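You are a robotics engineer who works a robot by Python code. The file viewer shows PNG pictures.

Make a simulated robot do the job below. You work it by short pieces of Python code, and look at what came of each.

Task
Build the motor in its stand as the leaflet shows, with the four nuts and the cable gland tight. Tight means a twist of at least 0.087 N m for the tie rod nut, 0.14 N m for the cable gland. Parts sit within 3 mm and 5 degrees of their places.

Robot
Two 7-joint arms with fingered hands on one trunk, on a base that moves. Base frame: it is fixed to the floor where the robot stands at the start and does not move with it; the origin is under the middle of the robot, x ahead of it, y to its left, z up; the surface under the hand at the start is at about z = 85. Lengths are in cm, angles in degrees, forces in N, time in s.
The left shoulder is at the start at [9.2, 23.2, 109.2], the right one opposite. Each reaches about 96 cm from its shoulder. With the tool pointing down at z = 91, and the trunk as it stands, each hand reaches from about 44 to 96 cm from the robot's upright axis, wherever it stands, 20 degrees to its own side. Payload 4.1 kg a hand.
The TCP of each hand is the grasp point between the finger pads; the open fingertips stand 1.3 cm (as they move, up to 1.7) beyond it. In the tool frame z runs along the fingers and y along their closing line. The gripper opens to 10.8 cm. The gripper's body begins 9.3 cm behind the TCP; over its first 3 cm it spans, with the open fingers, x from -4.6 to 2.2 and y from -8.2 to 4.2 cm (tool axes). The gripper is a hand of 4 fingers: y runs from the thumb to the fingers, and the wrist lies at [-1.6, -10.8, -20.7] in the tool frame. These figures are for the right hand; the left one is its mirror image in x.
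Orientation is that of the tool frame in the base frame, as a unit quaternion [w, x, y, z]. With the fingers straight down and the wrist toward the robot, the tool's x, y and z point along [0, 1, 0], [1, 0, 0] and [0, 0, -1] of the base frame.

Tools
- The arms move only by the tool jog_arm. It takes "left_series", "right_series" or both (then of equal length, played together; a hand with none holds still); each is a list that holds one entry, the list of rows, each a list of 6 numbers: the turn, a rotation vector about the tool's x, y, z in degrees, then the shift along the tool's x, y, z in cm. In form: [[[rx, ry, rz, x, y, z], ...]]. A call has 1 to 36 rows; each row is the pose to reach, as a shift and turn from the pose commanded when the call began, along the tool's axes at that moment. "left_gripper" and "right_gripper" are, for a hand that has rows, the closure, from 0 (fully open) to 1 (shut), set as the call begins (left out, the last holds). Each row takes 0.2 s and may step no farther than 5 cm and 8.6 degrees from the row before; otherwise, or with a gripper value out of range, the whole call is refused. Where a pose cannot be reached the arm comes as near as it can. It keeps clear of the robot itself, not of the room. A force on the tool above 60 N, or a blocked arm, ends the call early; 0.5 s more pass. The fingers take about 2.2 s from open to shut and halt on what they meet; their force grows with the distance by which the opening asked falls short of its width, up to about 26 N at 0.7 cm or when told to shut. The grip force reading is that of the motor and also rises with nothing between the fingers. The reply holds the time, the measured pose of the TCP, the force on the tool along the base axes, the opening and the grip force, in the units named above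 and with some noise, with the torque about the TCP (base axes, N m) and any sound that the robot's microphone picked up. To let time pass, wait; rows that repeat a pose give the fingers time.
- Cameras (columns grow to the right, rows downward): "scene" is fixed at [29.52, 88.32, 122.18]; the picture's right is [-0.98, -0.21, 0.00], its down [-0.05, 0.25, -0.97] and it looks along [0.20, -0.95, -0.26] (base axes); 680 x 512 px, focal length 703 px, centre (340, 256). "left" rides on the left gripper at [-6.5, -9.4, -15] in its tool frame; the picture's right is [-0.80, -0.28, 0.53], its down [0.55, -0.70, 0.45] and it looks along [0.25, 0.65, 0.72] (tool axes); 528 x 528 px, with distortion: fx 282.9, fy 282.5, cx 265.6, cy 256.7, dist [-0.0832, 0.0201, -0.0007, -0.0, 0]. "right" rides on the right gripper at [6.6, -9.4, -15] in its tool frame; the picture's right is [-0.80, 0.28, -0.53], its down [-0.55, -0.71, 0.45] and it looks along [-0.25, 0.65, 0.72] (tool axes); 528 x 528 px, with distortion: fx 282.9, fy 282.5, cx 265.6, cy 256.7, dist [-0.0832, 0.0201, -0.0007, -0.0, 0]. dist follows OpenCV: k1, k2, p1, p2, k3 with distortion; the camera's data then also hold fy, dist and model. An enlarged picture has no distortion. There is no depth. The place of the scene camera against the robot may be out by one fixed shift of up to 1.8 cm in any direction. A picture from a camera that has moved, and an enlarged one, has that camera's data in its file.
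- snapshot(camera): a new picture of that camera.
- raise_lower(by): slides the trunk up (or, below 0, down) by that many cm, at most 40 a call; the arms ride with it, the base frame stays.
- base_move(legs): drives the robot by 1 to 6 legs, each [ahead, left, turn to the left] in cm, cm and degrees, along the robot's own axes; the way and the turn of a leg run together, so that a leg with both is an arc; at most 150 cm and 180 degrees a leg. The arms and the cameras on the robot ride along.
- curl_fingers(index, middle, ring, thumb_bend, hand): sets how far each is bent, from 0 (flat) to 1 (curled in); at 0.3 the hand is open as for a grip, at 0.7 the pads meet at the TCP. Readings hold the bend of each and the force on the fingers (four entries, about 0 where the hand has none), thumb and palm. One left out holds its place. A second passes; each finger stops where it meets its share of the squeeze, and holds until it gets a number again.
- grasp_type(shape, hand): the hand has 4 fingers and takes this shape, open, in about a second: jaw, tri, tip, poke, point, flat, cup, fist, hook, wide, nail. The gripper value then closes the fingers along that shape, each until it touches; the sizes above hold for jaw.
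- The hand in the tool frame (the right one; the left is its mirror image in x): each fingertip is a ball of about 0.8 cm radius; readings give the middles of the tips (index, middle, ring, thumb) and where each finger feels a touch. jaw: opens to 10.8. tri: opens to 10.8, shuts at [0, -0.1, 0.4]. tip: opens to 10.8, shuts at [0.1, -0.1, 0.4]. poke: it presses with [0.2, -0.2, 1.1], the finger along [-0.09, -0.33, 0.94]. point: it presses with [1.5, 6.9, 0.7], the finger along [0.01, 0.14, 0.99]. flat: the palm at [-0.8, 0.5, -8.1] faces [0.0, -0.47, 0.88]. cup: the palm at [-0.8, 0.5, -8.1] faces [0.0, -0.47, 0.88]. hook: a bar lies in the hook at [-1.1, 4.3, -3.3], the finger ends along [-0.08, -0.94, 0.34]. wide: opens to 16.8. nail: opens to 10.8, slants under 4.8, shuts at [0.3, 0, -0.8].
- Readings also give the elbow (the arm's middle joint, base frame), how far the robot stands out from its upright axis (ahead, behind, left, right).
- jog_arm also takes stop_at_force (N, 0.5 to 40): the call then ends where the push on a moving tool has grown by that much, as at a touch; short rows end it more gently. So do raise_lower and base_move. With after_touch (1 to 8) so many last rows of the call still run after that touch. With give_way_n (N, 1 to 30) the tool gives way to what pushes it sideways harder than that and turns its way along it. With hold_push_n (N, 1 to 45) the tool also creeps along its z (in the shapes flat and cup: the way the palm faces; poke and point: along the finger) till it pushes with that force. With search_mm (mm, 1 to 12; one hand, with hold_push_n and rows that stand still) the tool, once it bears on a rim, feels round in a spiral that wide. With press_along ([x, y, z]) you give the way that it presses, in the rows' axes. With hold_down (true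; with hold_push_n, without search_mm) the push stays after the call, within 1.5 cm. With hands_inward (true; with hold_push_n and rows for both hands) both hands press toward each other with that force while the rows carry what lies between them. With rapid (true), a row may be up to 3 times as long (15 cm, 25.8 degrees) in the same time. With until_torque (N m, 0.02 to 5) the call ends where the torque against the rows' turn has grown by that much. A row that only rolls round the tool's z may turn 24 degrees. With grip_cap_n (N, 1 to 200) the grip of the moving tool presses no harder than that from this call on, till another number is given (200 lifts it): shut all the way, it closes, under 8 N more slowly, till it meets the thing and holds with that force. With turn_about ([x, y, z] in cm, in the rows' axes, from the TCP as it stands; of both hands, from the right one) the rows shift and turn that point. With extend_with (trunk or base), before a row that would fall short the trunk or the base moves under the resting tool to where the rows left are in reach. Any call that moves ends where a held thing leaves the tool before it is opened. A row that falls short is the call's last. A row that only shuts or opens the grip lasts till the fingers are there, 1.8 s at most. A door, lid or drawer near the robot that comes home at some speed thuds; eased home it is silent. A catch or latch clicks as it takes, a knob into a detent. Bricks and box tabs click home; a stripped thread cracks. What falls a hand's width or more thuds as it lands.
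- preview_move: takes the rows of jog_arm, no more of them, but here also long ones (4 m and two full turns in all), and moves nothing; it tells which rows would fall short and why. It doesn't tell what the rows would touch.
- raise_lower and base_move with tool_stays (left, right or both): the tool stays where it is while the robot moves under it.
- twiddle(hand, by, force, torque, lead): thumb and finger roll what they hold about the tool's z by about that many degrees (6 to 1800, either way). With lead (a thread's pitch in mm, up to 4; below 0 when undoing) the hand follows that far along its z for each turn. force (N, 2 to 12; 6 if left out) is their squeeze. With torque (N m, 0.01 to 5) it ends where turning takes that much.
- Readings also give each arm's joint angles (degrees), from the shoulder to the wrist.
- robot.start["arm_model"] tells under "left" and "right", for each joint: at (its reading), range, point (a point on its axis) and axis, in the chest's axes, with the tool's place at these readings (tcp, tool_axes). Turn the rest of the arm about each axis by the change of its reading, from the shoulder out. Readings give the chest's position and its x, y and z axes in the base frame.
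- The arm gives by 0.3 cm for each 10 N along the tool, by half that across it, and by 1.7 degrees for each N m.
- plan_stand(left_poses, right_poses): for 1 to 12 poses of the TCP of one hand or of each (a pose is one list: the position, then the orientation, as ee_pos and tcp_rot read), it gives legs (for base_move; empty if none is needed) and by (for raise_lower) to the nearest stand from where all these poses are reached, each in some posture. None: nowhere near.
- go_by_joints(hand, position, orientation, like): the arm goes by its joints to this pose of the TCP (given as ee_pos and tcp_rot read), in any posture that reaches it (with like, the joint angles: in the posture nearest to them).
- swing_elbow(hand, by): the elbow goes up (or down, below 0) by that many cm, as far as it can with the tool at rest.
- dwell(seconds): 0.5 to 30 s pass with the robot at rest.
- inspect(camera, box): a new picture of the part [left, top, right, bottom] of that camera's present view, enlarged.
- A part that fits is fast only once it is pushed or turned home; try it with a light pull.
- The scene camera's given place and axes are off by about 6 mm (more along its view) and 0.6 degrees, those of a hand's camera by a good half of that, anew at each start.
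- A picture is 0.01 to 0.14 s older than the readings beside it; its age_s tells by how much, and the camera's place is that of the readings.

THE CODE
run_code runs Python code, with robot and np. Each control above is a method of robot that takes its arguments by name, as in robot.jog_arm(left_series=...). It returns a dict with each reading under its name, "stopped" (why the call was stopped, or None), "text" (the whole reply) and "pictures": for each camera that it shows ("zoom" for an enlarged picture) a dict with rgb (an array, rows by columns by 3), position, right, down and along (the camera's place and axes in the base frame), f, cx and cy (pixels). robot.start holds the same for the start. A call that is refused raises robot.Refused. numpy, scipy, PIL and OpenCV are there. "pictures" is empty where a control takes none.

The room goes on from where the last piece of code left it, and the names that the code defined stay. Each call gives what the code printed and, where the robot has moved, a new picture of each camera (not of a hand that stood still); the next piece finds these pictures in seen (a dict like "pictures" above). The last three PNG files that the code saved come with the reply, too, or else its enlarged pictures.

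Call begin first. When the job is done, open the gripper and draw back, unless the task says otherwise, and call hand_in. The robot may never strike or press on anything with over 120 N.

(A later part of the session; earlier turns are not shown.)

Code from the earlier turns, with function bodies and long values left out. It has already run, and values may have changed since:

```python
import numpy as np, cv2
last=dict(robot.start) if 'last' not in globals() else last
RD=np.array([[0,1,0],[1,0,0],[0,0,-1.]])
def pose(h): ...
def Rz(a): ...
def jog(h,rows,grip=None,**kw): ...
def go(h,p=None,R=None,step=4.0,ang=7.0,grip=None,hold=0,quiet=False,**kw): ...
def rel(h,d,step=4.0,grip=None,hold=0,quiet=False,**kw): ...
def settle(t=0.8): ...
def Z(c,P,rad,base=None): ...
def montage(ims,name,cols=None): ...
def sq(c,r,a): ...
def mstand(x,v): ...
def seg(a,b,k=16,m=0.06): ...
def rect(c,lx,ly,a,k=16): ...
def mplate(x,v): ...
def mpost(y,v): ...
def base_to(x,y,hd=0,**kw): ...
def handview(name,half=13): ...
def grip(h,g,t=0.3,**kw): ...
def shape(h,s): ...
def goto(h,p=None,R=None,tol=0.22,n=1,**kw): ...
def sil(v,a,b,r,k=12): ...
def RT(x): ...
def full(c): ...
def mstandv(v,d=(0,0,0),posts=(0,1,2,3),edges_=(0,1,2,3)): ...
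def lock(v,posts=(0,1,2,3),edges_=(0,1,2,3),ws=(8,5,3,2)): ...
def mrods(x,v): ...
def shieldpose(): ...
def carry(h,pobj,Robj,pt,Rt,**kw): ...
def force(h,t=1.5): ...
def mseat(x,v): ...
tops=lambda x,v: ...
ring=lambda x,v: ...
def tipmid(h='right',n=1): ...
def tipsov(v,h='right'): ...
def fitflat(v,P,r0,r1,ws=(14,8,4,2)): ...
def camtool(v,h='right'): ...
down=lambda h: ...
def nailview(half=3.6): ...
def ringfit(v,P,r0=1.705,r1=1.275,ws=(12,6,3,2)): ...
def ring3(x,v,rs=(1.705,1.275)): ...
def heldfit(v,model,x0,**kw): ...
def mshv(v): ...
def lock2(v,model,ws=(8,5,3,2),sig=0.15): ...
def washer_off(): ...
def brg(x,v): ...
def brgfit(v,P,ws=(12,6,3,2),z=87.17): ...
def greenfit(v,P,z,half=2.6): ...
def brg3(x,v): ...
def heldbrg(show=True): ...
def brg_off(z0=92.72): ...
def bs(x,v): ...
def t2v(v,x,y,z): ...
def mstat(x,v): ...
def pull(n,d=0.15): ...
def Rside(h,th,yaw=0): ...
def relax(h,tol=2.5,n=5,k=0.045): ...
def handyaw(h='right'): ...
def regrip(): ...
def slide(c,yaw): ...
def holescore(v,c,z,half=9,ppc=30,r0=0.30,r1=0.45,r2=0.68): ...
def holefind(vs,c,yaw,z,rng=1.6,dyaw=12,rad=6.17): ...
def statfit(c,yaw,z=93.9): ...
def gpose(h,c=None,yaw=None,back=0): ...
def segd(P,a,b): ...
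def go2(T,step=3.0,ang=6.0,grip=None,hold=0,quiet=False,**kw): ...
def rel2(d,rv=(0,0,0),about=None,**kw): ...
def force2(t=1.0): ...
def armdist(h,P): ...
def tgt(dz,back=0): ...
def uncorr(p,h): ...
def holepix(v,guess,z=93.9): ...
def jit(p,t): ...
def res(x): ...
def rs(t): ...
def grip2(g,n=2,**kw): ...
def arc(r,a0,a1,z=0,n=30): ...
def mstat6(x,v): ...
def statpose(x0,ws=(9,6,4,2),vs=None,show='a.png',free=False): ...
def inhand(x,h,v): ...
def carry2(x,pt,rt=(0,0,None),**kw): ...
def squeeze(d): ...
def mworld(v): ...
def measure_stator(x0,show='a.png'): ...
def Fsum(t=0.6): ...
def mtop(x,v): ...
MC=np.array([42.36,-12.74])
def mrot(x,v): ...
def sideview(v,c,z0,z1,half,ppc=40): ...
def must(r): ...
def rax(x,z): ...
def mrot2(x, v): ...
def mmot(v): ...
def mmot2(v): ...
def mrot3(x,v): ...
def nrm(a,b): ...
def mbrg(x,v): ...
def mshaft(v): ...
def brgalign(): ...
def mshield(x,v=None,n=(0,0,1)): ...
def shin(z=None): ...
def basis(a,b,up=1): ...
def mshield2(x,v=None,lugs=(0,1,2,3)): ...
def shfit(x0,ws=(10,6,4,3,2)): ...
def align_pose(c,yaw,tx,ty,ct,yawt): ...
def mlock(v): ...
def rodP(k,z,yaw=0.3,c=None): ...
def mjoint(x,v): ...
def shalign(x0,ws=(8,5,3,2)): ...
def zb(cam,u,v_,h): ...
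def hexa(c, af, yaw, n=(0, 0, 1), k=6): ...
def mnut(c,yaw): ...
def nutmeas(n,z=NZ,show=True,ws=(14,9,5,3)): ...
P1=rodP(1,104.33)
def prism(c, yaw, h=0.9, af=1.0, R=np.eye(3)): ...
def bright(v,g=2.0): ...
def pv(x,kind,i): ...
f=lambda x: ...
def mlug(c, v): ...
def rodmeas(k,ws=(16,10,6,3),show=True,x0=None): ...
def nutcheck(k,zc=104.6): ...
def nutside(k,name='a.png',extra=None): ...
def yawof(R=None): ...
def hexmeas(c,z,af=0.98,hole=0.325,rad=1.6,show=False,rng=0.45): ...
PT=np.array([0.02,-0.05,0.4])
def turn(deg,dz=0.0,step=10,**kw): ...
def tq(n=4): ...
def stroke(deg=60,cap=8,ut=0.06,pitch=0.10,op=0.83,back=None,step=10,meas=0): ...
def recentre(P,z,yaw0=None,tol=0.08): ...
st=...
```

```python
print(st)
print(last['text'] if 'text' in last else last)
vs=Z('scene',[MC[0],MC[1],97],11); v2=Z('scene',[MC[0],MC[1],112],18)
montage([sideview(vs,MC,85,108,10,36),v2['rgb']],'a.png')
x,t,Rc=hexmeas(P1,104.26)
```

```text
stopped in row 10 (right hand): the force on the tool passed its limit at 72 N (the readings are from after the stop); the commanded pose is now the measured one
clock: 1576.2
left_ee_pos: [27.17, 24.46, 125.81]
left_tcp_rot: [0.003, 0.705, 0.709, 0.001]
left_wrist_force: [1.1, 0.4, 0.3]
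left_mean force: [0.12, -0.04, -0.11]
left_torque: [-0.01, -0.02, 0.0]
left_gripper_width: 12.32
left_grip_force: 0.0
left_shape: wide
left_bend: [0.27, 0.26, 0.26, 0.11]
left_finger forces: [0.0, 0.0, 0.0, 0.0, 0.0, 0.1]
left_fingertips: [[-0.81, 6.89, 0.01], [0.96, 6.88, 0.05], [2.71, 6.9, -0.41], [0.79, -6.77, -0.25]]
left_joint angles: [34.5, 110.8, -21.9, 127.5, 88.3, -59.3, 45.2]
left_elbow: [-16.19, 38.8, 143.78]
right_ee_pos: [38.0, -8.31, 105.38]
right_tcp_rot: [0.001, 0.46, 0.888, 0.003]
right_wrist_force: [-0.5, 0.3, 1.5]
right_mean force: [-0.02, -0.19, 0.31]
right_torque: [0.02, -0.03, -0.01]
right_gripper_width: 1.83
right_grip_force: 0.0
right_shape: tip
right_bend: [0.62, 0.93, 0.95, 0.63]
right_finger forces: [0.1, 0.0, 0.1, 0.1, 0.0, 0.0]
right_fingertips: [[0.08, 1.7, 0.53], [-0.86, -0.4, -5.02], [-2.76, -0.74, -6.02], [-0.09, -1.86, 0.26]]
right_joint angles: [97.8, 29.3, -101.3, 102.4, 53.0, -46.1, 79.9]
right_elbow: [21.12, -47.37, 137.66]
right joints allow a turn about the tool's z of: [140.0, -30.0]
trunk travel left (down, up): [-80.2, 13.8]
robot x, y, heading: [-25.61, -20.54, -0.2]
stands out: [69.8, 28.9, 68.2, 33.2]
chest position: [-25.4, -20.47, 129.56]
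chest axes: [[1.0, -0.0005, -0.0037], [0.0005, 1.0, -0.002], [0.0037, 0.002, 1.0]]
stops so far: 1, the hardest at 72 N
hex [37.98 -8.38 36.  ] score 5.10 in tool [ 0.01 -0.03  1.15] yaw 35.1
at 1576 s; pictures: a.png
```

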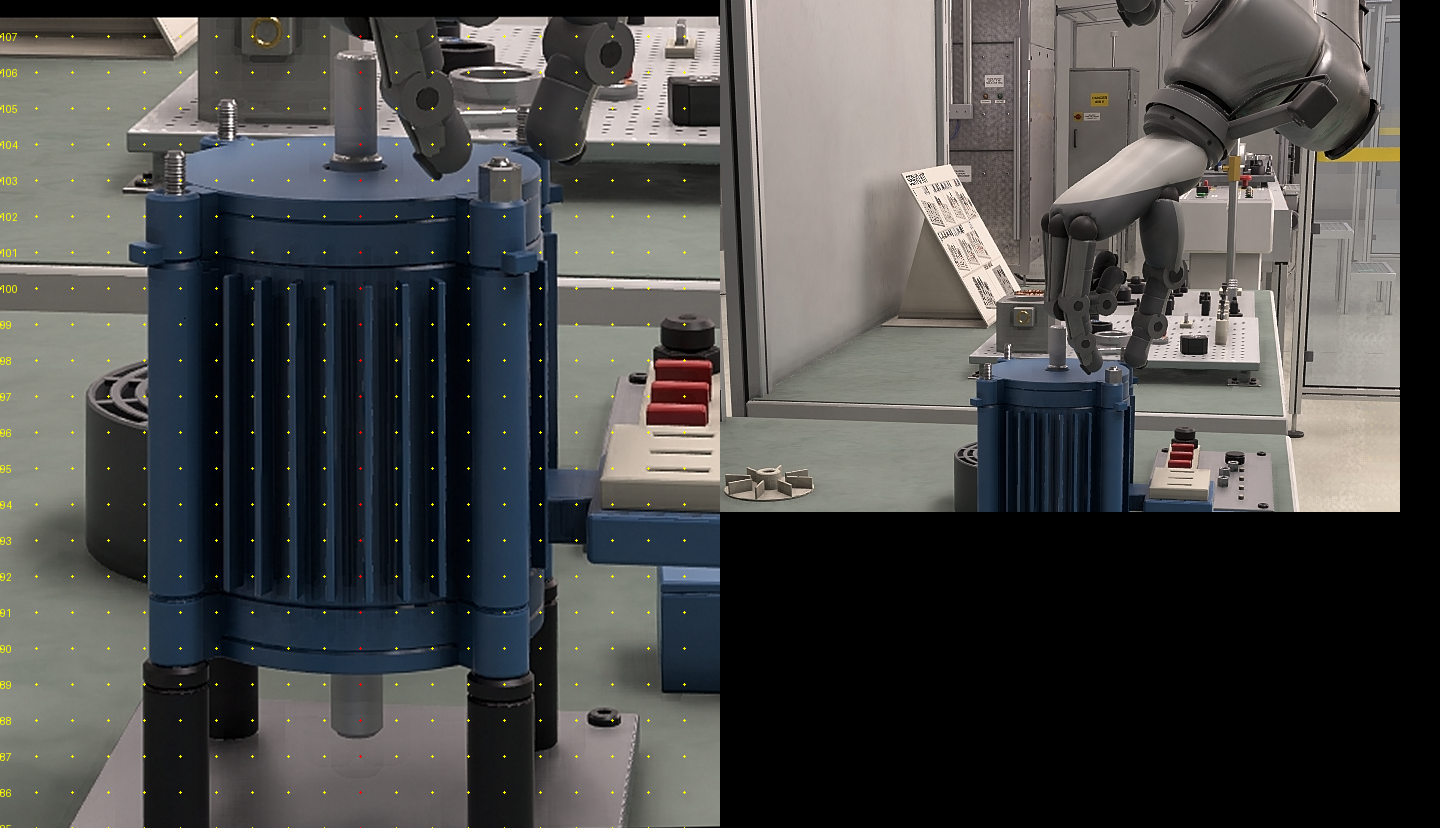

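```python
must(rel('right',[0,0,-0.8],step=0.2,stop_at_force=2.5)); settle(0.5)
x,t=recentre(P1,104.26); settle(0.5); print(pose('right')[0],yawof())
T0,F0=tq(4); print('zero',T0,F0)
r=jog('right',[[0]*6]*7,grip=1.0,grip_cap_n=18); print(r['right_gripper_width'],r['right_finger forces'],r['right_touch'],r['right_fingertips'])
print(tq(3))
for i in range(3):
    r=turn(3,0,step=1,until_torque=0.14,stop_at_force=8); T,F=tq(3); print('yaw %.1f'%yawof(),T,F,last['right_gripper_width'],last['right_finger forces'],last['right_touch'],r['stopped'])
    if r['stopped'] or T[2]>0.09: break
montage(nutside(1),'a.png')
```

```text
right p [ 38.05  -8.43 104.29] z [ 0.  0. -1.] y [0.82 0.58 0.  ] F [0.0, -0.3, 0.6] T [0.02, 0.01, 0.01] w 1.83 gf 0.0 ff [0.0, 0.0, 0.1, 0.1, 0.0, 0.1] stop: None
hex [37.92 -8.5  36.  ] score 5.87 in tool [-0.01 -0.13  0.01] yaw 35.1
[ 37.93  -8.54 104.46] 35.229882758467966
zero [-0.01  0.01 -0.01] [-0.15  0.08  0.18]
0.49 [15.8, 0.1, 0.1, 0.0, 13.9, 0.1] [[-0.28, 0.47, 0.92], None, None, [-0.27, -0.4, 0.86]] [[0.26, 0.5, 0.22], [-0.89, -0.18, -6.33], [-2.68, -0.43, -7.1], [0.2, -0.28, 0.23]]
(array([ 0.04,  0.  , -0.01]), array([-1.73,  4.73, 10.17]))
yaw 32.4 [ 0.   -0.01 -0.  ] [-1.8   3.63  9.69] 0.5 [15.1, 0.0, 0.1, 0.2, 14.7, 0.0] [[-0.26, 0.54, 0.93], None, None, [-0.12, -0.43, 0.86]] None
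yaw 29.3 [0.06 0.01 0.  ] [-2.41  5.95  9.4 ] 0.5 [16.0, 0.1, 0.0, 0.0, 14.8, 0.1] [[-0.16, 0.52, 0.9], None, None, [-0.16, -0.47, 0.98]] None
yaw 26.1 [-0.02  0.01  0.02] [-0.7  -0.27  3.34] 0.34 [0.0, 0.1, 0.1, 0.0, 0.0, 0.0] [[-0.16, 0.52, 0.9], None, None, [-0.16, -0.47, 0.98]] stopped in row 3 (right hand): the force on the tool changed by as much as was asked; the commanded pose now lies on the row's line, as far along as the tool got
at 1593 s; pictures: scene, right, a.png
```

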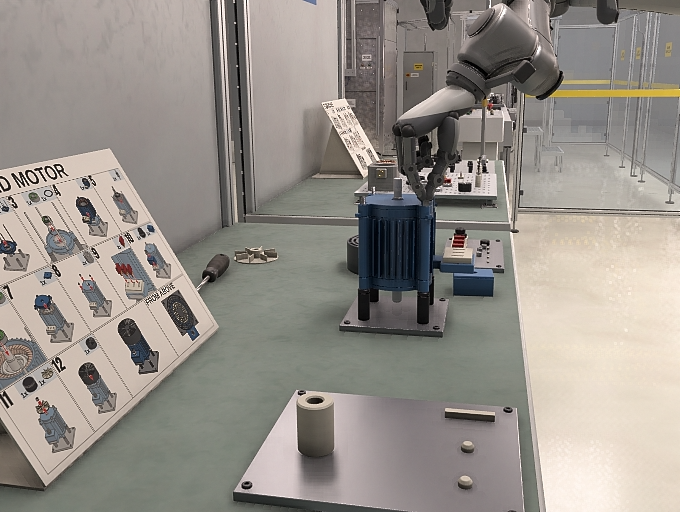

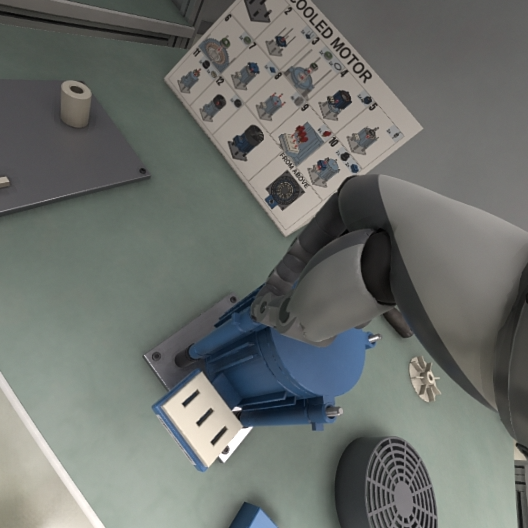

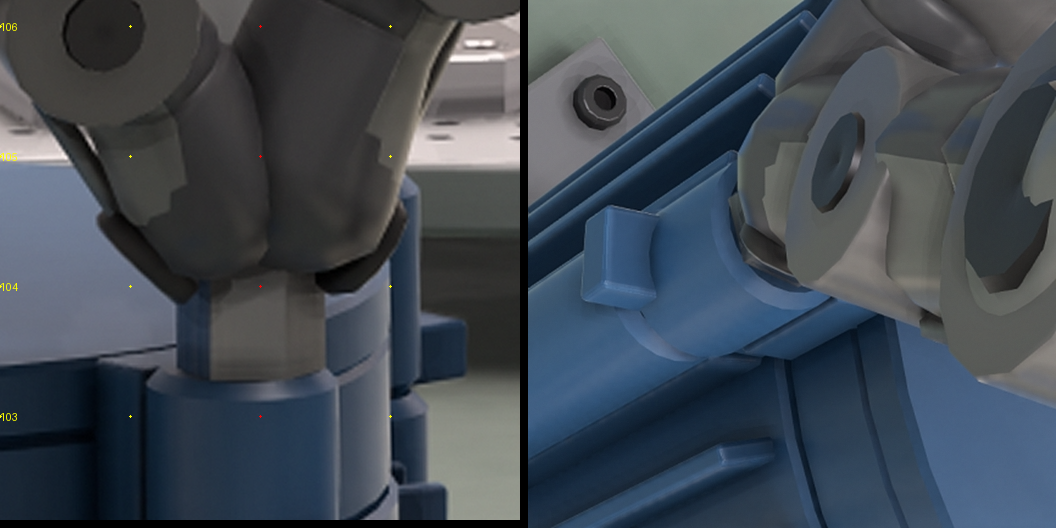

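```python
print(pose('right')[0])
grip('right',0.83); print(pose('right')[0])
x,t,Rc=hexmeas(P1,104.26)
dy=((x[2]-yawof(Rc)+30)%60)-30; turn(-dy,0); d=Rc@np.r_[t[:2]-PT[:2],0]; p=pose('right')[0]
rel('right',[d[0],d[1],104.5-p[2]],step=0.2,stop_at_force=2.5); settle(0.5)
x,t,Rc=hexmeas(P1,104.26)
ims=[nutside(1)[0]]
for cap in (3,6,9):
    r=jog('right',[[0]*6]*10,grip=1.0,grip_cap_n=cap); print(cap,pose('right')[0],r['right_mean force'],r['right_gripper_width'],r['right_finger forces'],[r['right_touch'][i] for i in (0,3)],[r['right_fingertips'][i] for i in (0,3)])
    ims.append(nutside(1)[0])
montage(ims,'a.png',2)
```

```text
[ 38.07  -8.36 105.23]
grip 0.83 w 2.01 gf 0.1 ff [0.1, 0.0, 0.0, 0.0, 0.0, 0.0] tips [[0.02, 1.69, 0.37], [-0.85, -0.41, -5.12], [-2.75, -0.68, -6.01], [-0.08, -1.88, 0.32]] F [-0.8, -0.4, -0.9]
[ 38.07  -8.38 104.97]
hex [37.91 -8.36 32.  ] score 5.44 in tool [-0.02 -0.1   0.63] yaw 26.1
right p [ 37.93  -8.42 104.44] z [ 0.01  0.01 -1.  ] y [0.85 0.53 0.01] F [-0.2, 0.9, -0.6] T [-0.02, 0.02, 0.01] w 2.01 gf 0.1 ff [0.1, 0.1, 0.0, 0.1, 0.0, 0.0] stop: None
hex [37.89 -8.41 32.  ] score 5.70 in tool [-0.11  0.01  0.2 ] yaw 31.7
3 [ 37.95  -8.39 104.45] [0.53, 0.19, 0.5] 0.52 [4.0, 0.0, 0.0, 0.0, 3.2, 0.0] [[0.16, 0.5, 0.41], [0.15, -0.52, 0.38]] [[0.08, 0.98, 0.4], [0.0, -1.23, 0.27]]
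6 [ 37.94  -8.4  104.43] [0.15, 0.11, 0.32] 0.59 [5.8, 0.0, 0.0, 0.0, 5.9, 0.0] [[0.22, 0.43, 0.4], [0.08, -0.54, 0.28]] [[0.08, 0.98, 0.4], [0.12, -1.19, 0.34]]
9 [ 37.94  -8.43 104.42] [1.06, 0.44, 0.1] 0.57 [9.5, 0.0, 0.0, 0.0, 8.3, 0.1] [[0.11, 0.45, 0.48], [0.12, -0.5, 0.31]] [[0.21, 1.0, 0.39], [0.1, -1.14, 0.31]]
at 1605 s; pictures: scene, right, a.png
```

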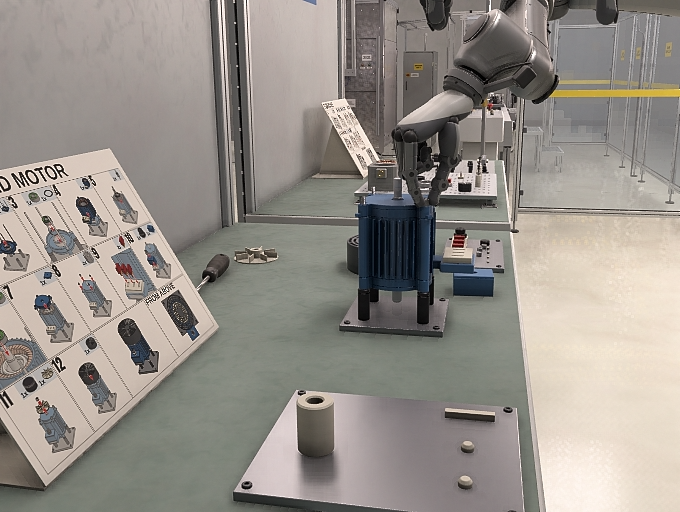

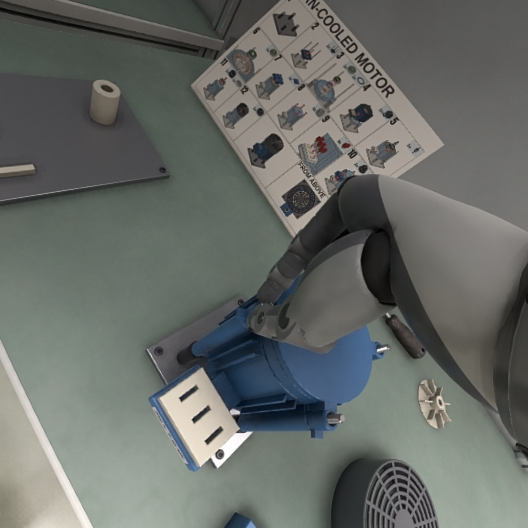

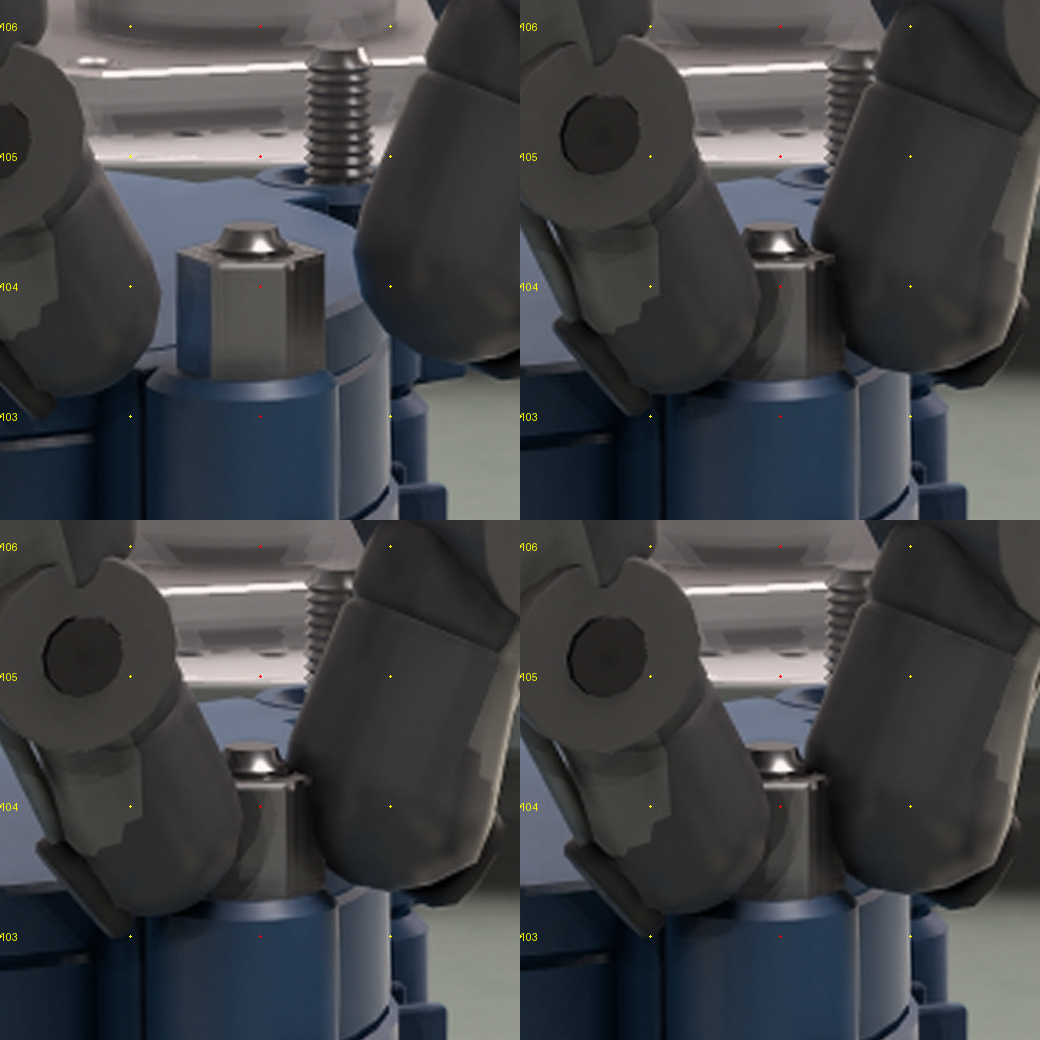

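```python
def st_(r=None):
    r=last if r is None else r
    return 'z %.2f yaw %.1f w %.2f ff %s touch %s tips %s'%(r['right_ee_pos'][2],yawof(),r['right_gripper_width'],[r['right_finger forces'][i] for i in (0,4)],[r['right_touch'][i] for i in (0,3)],[r['right_fingertips'][i] for i in (0,3)])
def ramp(caps=(5,9,12,14),fz=4):
    for cap in caps:
        r=jog('right',[[0]*6]*(8 if cap==caps[0] else 4),grip=1.0,grip_cap_n=cap)
        if r['stopped'] or abs(r['right_mean force'][2])>fz: print('!!',cap,r['stopped'],r['right_mean force'],st_()); return False
    print('cap',cap,r['right_mean force'],st_()); return True
jog('right',[[0]*6]*3,grip=0.86); rel('right',[0,0,-0.14],step=0.2); settle(0.5); print(st_())
T0,F0=tq(4); print('zero',T0,F0)
if ramp():
    for i in range(6):
        r=turn(4,0,step=1,stop_at_force=6); T,F=tq(3); print(T,F,st_(),r['stopped'])
        if r['stopped'] or T[2]>0.10 or F[2]>4: break
montage(nutside(1),'a.png')
```

```text
right p [ 38.02  -8.28 104.38] z [ 0.01  0.01 -1.  ] y [0.85 0.53 0.01] F [0.3, 0.7, -0.2] T [-0.01, -0.01, 0.0] w 1.34 gf 0.1 ff [0.0, 0.0, 0.0, 0.0, 0.1, 0.0] stop: None
z 104.38 yaw 31.7 w 1.34 ff [0.1, 0.0] touch [[0.11, 0.45, 0.48], [0.12, -0.5, 0.31]] tips [[0.07, 1.56, 0.46], [-0.04, -1.59, 0.29]]
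zero [0.   0.01 0.01] [0.02 0.07 0.02]
cap 14 [-3.31, 3.57, 3.74] z 104.63 yaw 31.8 w 0.21 ff [17.6, 12.0] touch [[-0.05, 0.54, 1.01], [0.17, -0.31, 0.26]] tips [[0.31, 0.52, 0.35], [0.19, -0.64, 0.25]]
[ 0.05 -0.05  0.04] [-4.4   4.14  2.72] z 104.48 yaw 28.2 w 0.19 ff [18.2, 12.2] touch [[-0.08, 0.49, 1.0], [0.04, -0.26, 0.15]] tips [[0.31, 0.52, 0.35], [0.17, -0.51, 0.15]] None
[ 0.06 -0.05  0.01] [-4.55  5.57  2.64] z 104.49 yaw 24.1 w 0.19 ff [19.1, 13.3] touch [[-0.05, 0.62, 1.01], [0.04, -0.26, 0.34]] tips [[0.31, 0.52, 0.35], [0.17, -0.51, 0.15]] None
[ 0.08  0.02 -0.01] [-4.36  8.46  2.3 ] z 104.47 yaw 20.5 w 0.00 ff [0.0, 0.0] touch [[-0.35, 0.49, 0.23], [-0.22, -0.52, 0.31]] tips [[0.28, -0.11, 0.3], [0.11, -0.72, 0.3]] None
[0.13 0.   0.02] [-3.69 12.72  1.64] z 104.49 yaw 16.4 w 0.00 ff [0.0, 0.0] touch [[-0.35, 0.49, 0.23], [-0.22, -0.52, 0.31]] tips [[0.32, 0.07, 0.25], [0.11, -0.72, 0.3]] None
[0.03 0.02 0.01] [-1.57  3.38  0.58] z 104.46 yaw 13.3 w 0.00 ff [0.0, 0.0] touch [[-0.35, 0.49, 0.23], [-0.22, -0.52, 0.31]] tips [[0.2, -0.04, 0.32], [0.13, -0.73, 0.44]] stopped in row 4 (right hand): the force on the tool changed by as much as was asked; the commanded pose now lies on the row's line, as far along as the tool got
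at 1630 s; pictures: scene, right, a.png
```

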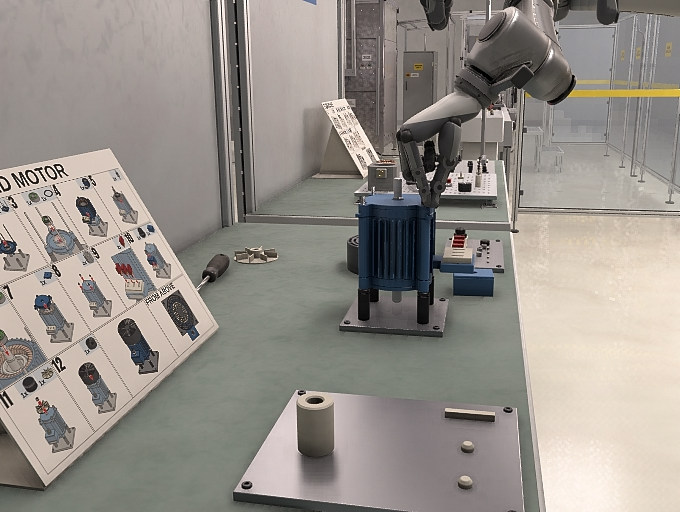

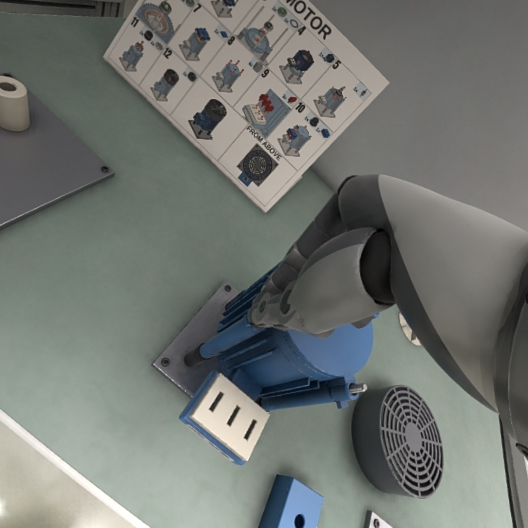

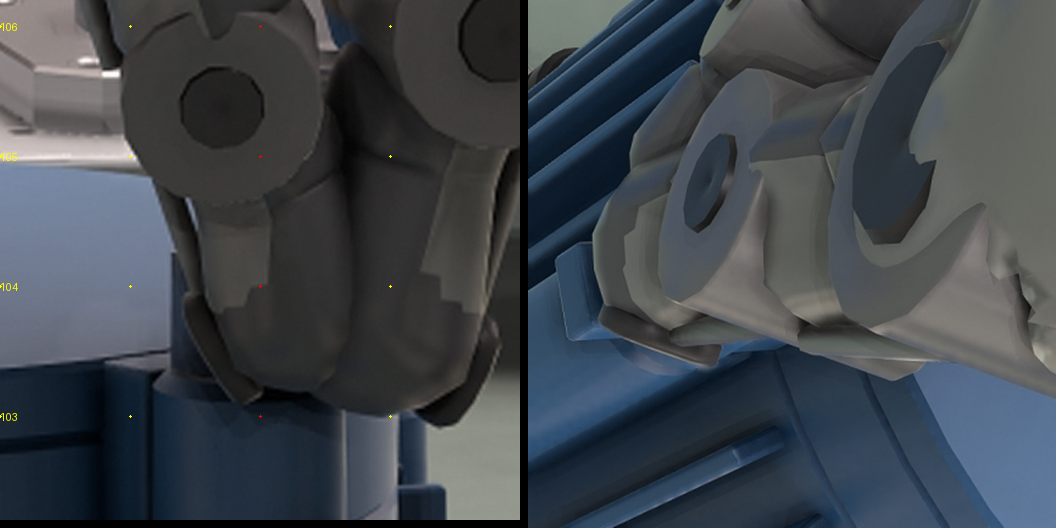

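```python
grip('right',0.83); PT=np.array([0.16,-0.05,0.4])
def centre(P,z,ztool=0.12,tol=0.06,n=5,af=0.98,hole=0.325,rad=1.6,yaw=True):
    for i in range(n):
        x,t,Rc=hexmeas(P,z,af,hole,rad); e=t[:2]-PT[:2]; ez=(pose('right')[0][2]+camtool(full('right'))[0][2]+z+t[2])/3-z-ztool
        dy=((x[2]-yawof(Rc)+30)%60)-30
        if abs(e[0])<tol and abs(e[1])<0.15 and abs(ez)<0.1 and (abs(dy)<3 or not yaw): break
        if yaw and abs(dy)>=3: turn(-dy,0)
        d=Rc@np.r_[e*0.8,0]; rel('right',[d[0],d[1],-ez*0.8],step=0.3,quiet=True,stop_at_force=3); settle(0.5)
    return x,t
x,t,Rc=hexmeas(P1,104.26); 
turn(yawof()-(x[2] if x[2]>20 else x[2]+60),0)
x,t=centre(P1,104.26,ztool=0.18); print(st_())
montage(nutside(1),'a.png')
```

```text
grip 0.83 w 1.81 gf 0.1 ff [0.0, 0.1, 0.0, 0.1, 0.0, 0.1] tips [[0.07, 1.71, 0.35], [-0.89, -0.41, -5.16], [-2.75, -0.83, -6.02], [-0.18, -1.71, 0.3]] F [-0.6, 0.5, -0.5]
hex [38.1  -8.61 34.  ] score 5.44 in tool [-0.62  0.2   0.21] yaw 13.3
hex [38.16 -8.36 28.  ] score 5.05 in tool [-0.7   0.08  0.28] yaw 33.8
hex [38.08 -8.45 34.  ] score 5.26 in tool [ 0.05 -0.2   0.19] yaw 28.0
hex [38.25 -8.36 36.  ] score 5.76 in tool [ 0.1  -0.05  0.14] yaw 34.2
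z 104.42 yaw 34.0 w 1.81 ff [0.0, 0.0] touch [[-0.35, 0.49, 0.23], [-0.22, -0.52, 0.31]] tips [[0.07, 1.71, 0.35], [-0.18, -1.71, 0.3]]
at 1637 s; pictures: scene, right, a.png
```

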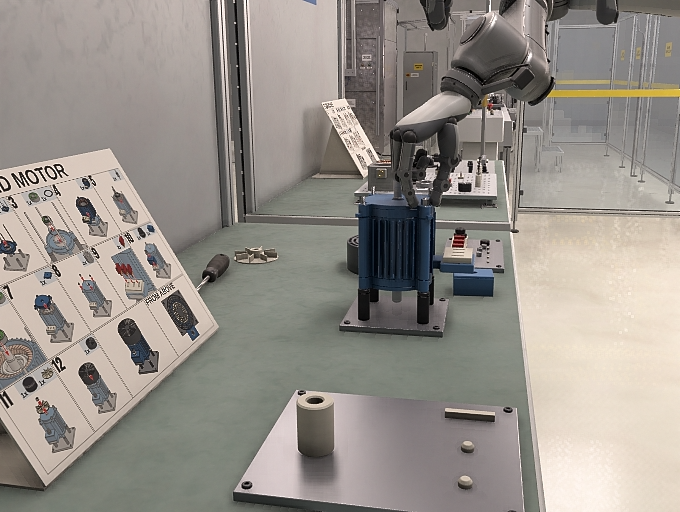

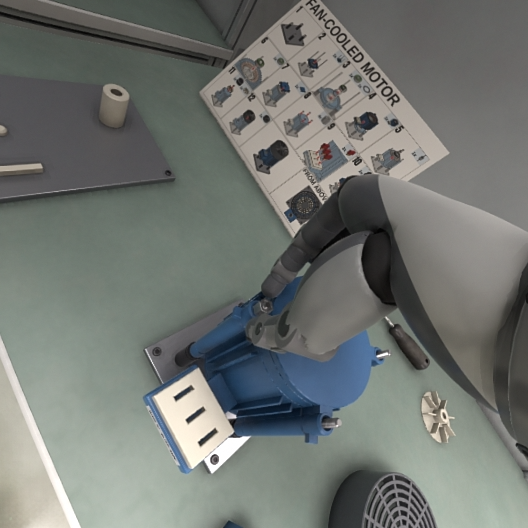

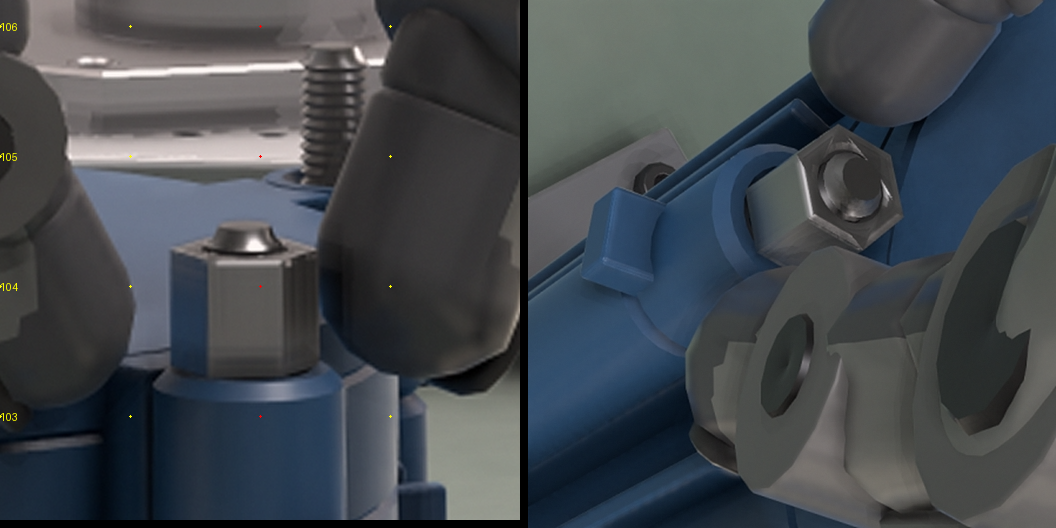

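```python
def tighten(n=6,da=5,target=0.11,caps=(5,9,12)):
    if not ramp(caps,fz=3): return None
    F0=np.array(last['right_mean force'])
    for i in range(n):
        r=turn(da,0,step=1.25,stop_at_force=5); T,F=tq(3); print(T,F,st_(),r['stopped'])
        if r['stopped'] or T[2]>target or np.linalg.norm(F-F0)>4.5 or last['right_gripper_width']<0.3: break
    return T
T=tighten(5)
montage(nutside(1),'a.png')
```

```text
cap 12 [-1.42, -2.51, -0.04] z 104.42 yaw 34.0 w 0.49 ff [9.3, 11.9] touch [[0.2, 0.42, 0.4], [0.12, -0.58, 0.5]] tips [[0.1, 0.92, 0.38], [0.02, -1.16, 0.34]]
[-0.02  0.02  0.01] [ 0.3  -2.53 -0.01] z 104.41 yaw 29.3 w 0.50 ff [10.7, 11.8] touch [[0.12, 0.41, 0.4], [0.12, -0.64, 0.44]] tips [[0.1, 0.92, 0.38], [0.02, -1.16, 0.34]] None
[-0.02  0.02  0.02] [-0.25 -3.28  0.12] z 104.44 yaw 24.2 w 0.53 ff [9.8, 11.3] touch [[0.07, 0.41, 0.31], [0.06, -0.63, 0.28]] tips [[0.1, 0.92, 0.38], [0.02, -1.16, 0.34]] None
[ 0.   -0.02 -0.  ] [ 0.51 -1.65  0.06] z 104.34 yaw 19.0 w 0.43 ff [10.8, 10.8] touch [[0.19, 0.51, 0.42], [0.09, -0.54, 0.28]] tips [[0.14, 1.04, 0.43], [0.09, -1.12, 0.32]] None
[-0.01  0.01 -0.02] [-0.48 -3.31  0.7 ] z 104.31 yaw 14.2 w 0.55 ff [10.2, 11.9] touch [[0.33, 0.46, 0.38], [0.12, -0.55, 0.39]] tips [[0.22, 0.93, 0.36], [0.09, -1.12, 0.32]] None
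[-0.03  0.02  0.01] [-0.76 -3.53  0.36] z 104.30 yaw 9.3 w 0.64 ff [10.7, 12.4] touch [[0.21, 0.54, 0.4], [0.08, -0.65, 0.36]] tips [[0.22, 0.93, 0.36], [0.09, -1.12, 0.32]] None
at 1657 s; pictures: scene, right, a.png
```

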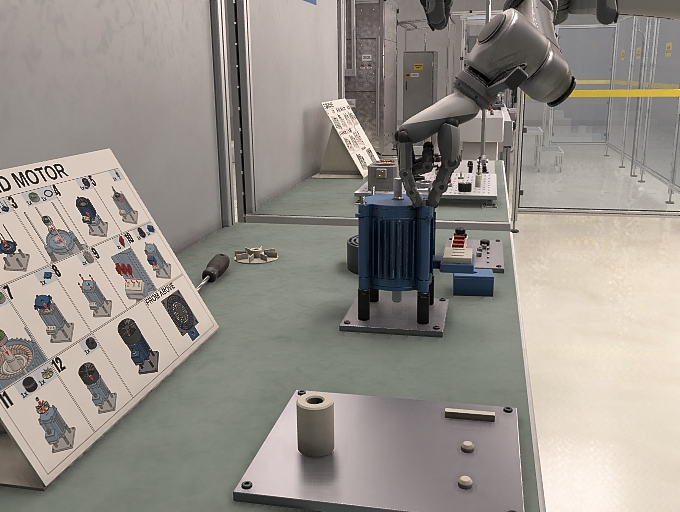

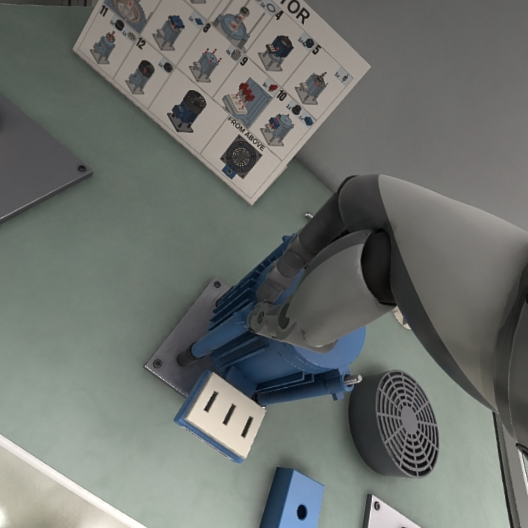

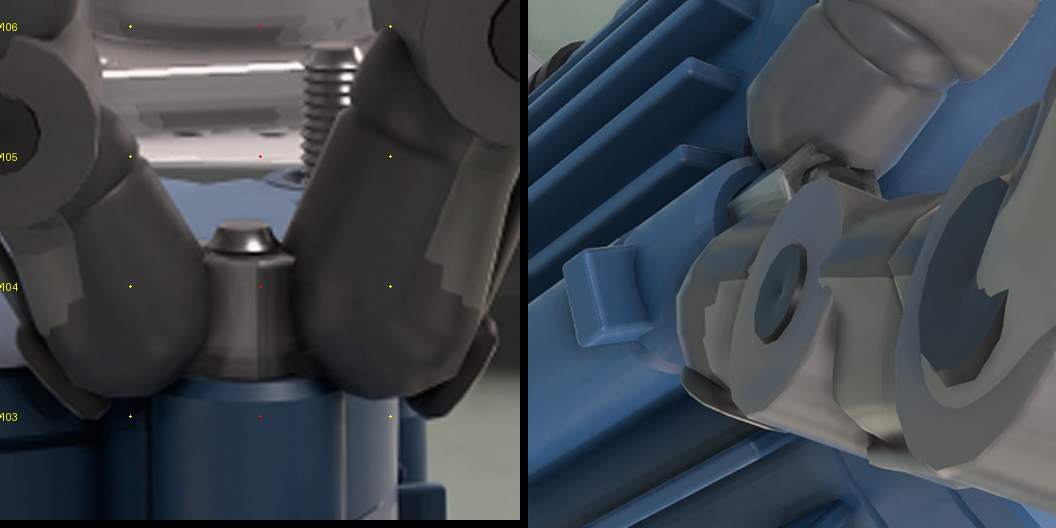

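```python
def seat(P,z,y_hi=72,y_lo=10,nmax=5,caps=(5,9,12),ut=0.07,ztool=0.15,**kw):
    for j in range(nmax):
        jog('right',[[0]*6]*3,grip=0.83); turn(yawof()-y_hi,0,step=20); settle(0.5)
        x,t=centre(P,z,ztool=ztool,**kw)
        if not ramp(caps,fz=3): return 'ramp'
        r=turn(yawof()-y_lo,0,step=2.5,until_torque=ut,stop_at_force=6); T,F=tq(3); print('>>',T,F,st_(),r['stopped'])
        if r['stopped']: return r['stopped']
        if T[2]>0.04: return 'torque'
print(seat(P1,104.26,nmax=3))
montage(nutside(1),'a.png')
```

```text
hex [37.94 -8.39 20.  ] score 5.96 in tool [ 0.23 -0.21  0.1 ] yaw 71.8
hex [37.88 -8.33 18.  ] score 5.66 in tool [ 0.06 -0.11  0.08] yaw 79.8
hex [38.04 -8.11 24.  ] score 5.99 in tool [-0.06 -0.01  0.36] yaw 79.7
hex [37.98 -8.44 18.  ] score 5.96 in tool [ 0.02 -0.02  0.42] yaw 84.2
hex [38.03 -8.32 18.  ] score 6.08 in tool [0.05 0.01 0.37] yaw 78.1
cap 12 [0.81, -0.58, -0.13] z 104.55 yaw 78.2 w 0.62 ff [10.7, 11.1] touch [[0.17, 0.52, 0.4], [0.15, -0.59, 0.24]] tips [[0.24, 0.96, 0.38], [0.14, -0.96, 0.23]]
>> [0.01 0.01 0.02] [1.81 1.66 1.67] z 104.61 yaw 10.1 w 0.70 ff [11.4, 9.2] touch [[0.13, 0.47, 0.36], [0.12, -0.55, 0.29]] tips [[0.12, 1.01, 0.4], [0.07, -0.77, 0.2]] None
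hex [37.97 -8.41  8.  ] score 5.63 in tool [ 0.08 -0.1   0.32] yaw 71.9
hex [37.98 -8.38 10.  ] score 5.81 in tool [0.08 0.07 0.17] yaw 67.9
hex [37.95 -8.2  12.  ] score 5.82 in tool [ 0.22 -0.11  0.14] yaw 67.8
hex [37.94 -8.25 14.  ] score 5.82 in tool [ 0.11 -0.02  0.17] yaw 71.9
!! 12 None [-0.04, 1.31, 12.12] z 105.21 yaw 72.5 w 0.32 ff [25.6, 0.0] touch [[0.17, 0.35, 0.84], None] tips [[0.16, 0.34, 0.24], [0.2, -0.54, 0.14]]
ramp
at 1696 s; pictures: scene, right, a.png
```

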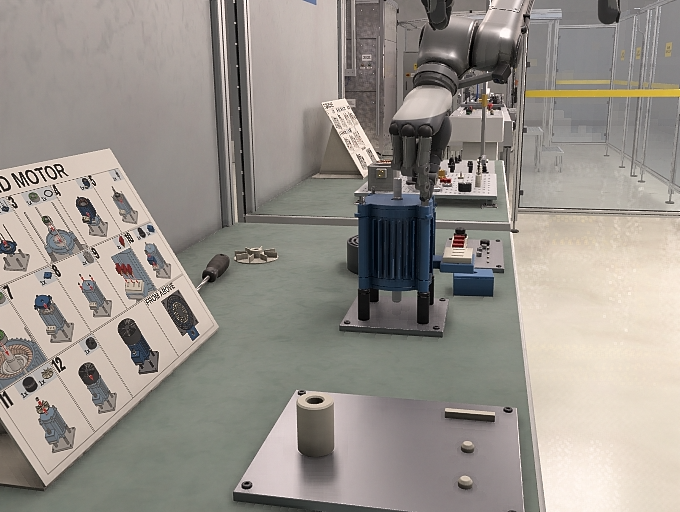

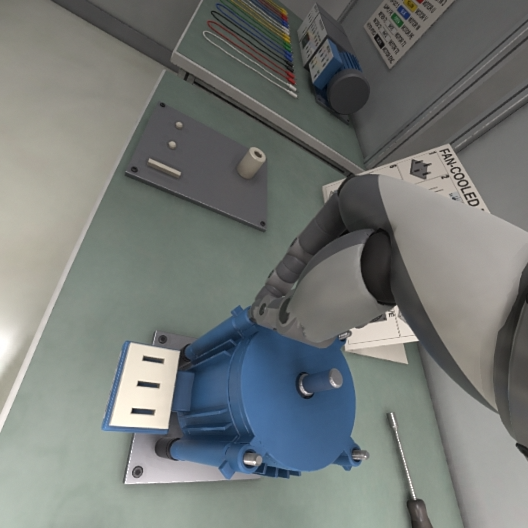

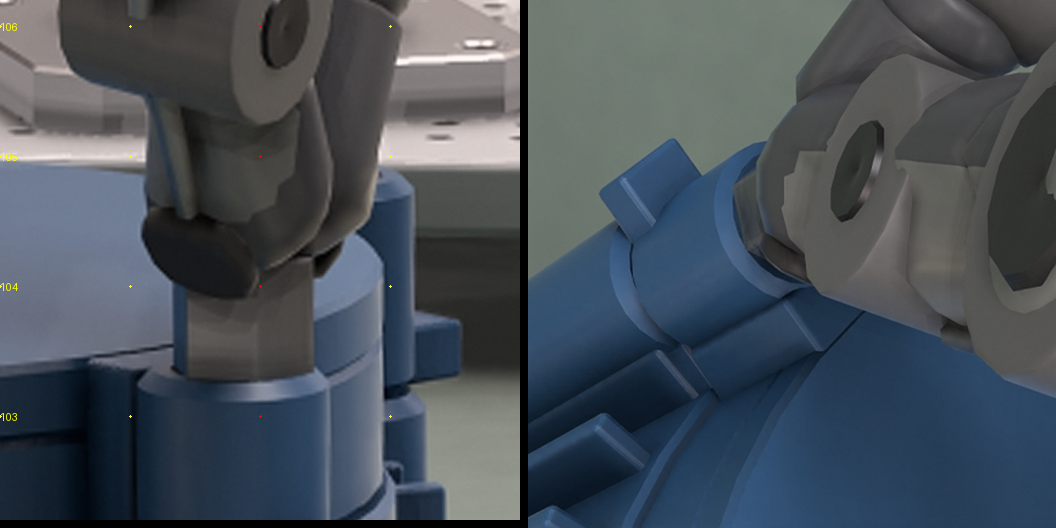

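```python
grip('right',0.8); must(rel('right',[0,0,5],step=1.0))
must(go('right',[36,-16,112],Rz(45)@RD,step=2,ang=8)); settle(0.5)
vs=Z('scene',[MC[0],MC[1],102.5],6); 
montage([sideview(vs,MC,99,107.5,7.5,100),nutside(1)[0]],'a.png',1)
```

```text
grip 0.8 w 1.89 gf 0.1 ff [0.0, 0.0, 0.0, 0.1, 0.0, 0.1] tips [[0.06, 1.83, 0.52], [-0.84, -0.39, -5.08], [-2.66, -0.81, -5.97], [-0.1, -2.05, 0.4]] F [-0.6, 1.2, 0.2]
right p [ 38.09  -8.52 109.51] z [ 0.01  0.02 -1.  ] y [0.3  0.95 0.03] F [-0.4, 0.9, -0.2] T [-0.01, 0.0, 0.03] w 1.89 gf 0.0 ff [0.0, 0.0, 0.0, 0.1, 0.1, 0.0] stop: None
right p [ 35.88 -15.8  111.91] z [ 0. -0. -1.] y [ 0.71  0.7  -0.  ] F [-0.1, 0.3, -0.2] T [0.0, -0.02, -0.02] w 1.89 gf 0.0 ff [0.1, 0.0, 0.0, 0.0, 0.1, 0.1] stop: None
at 1702 s; pictures: scene, right, a.png
```

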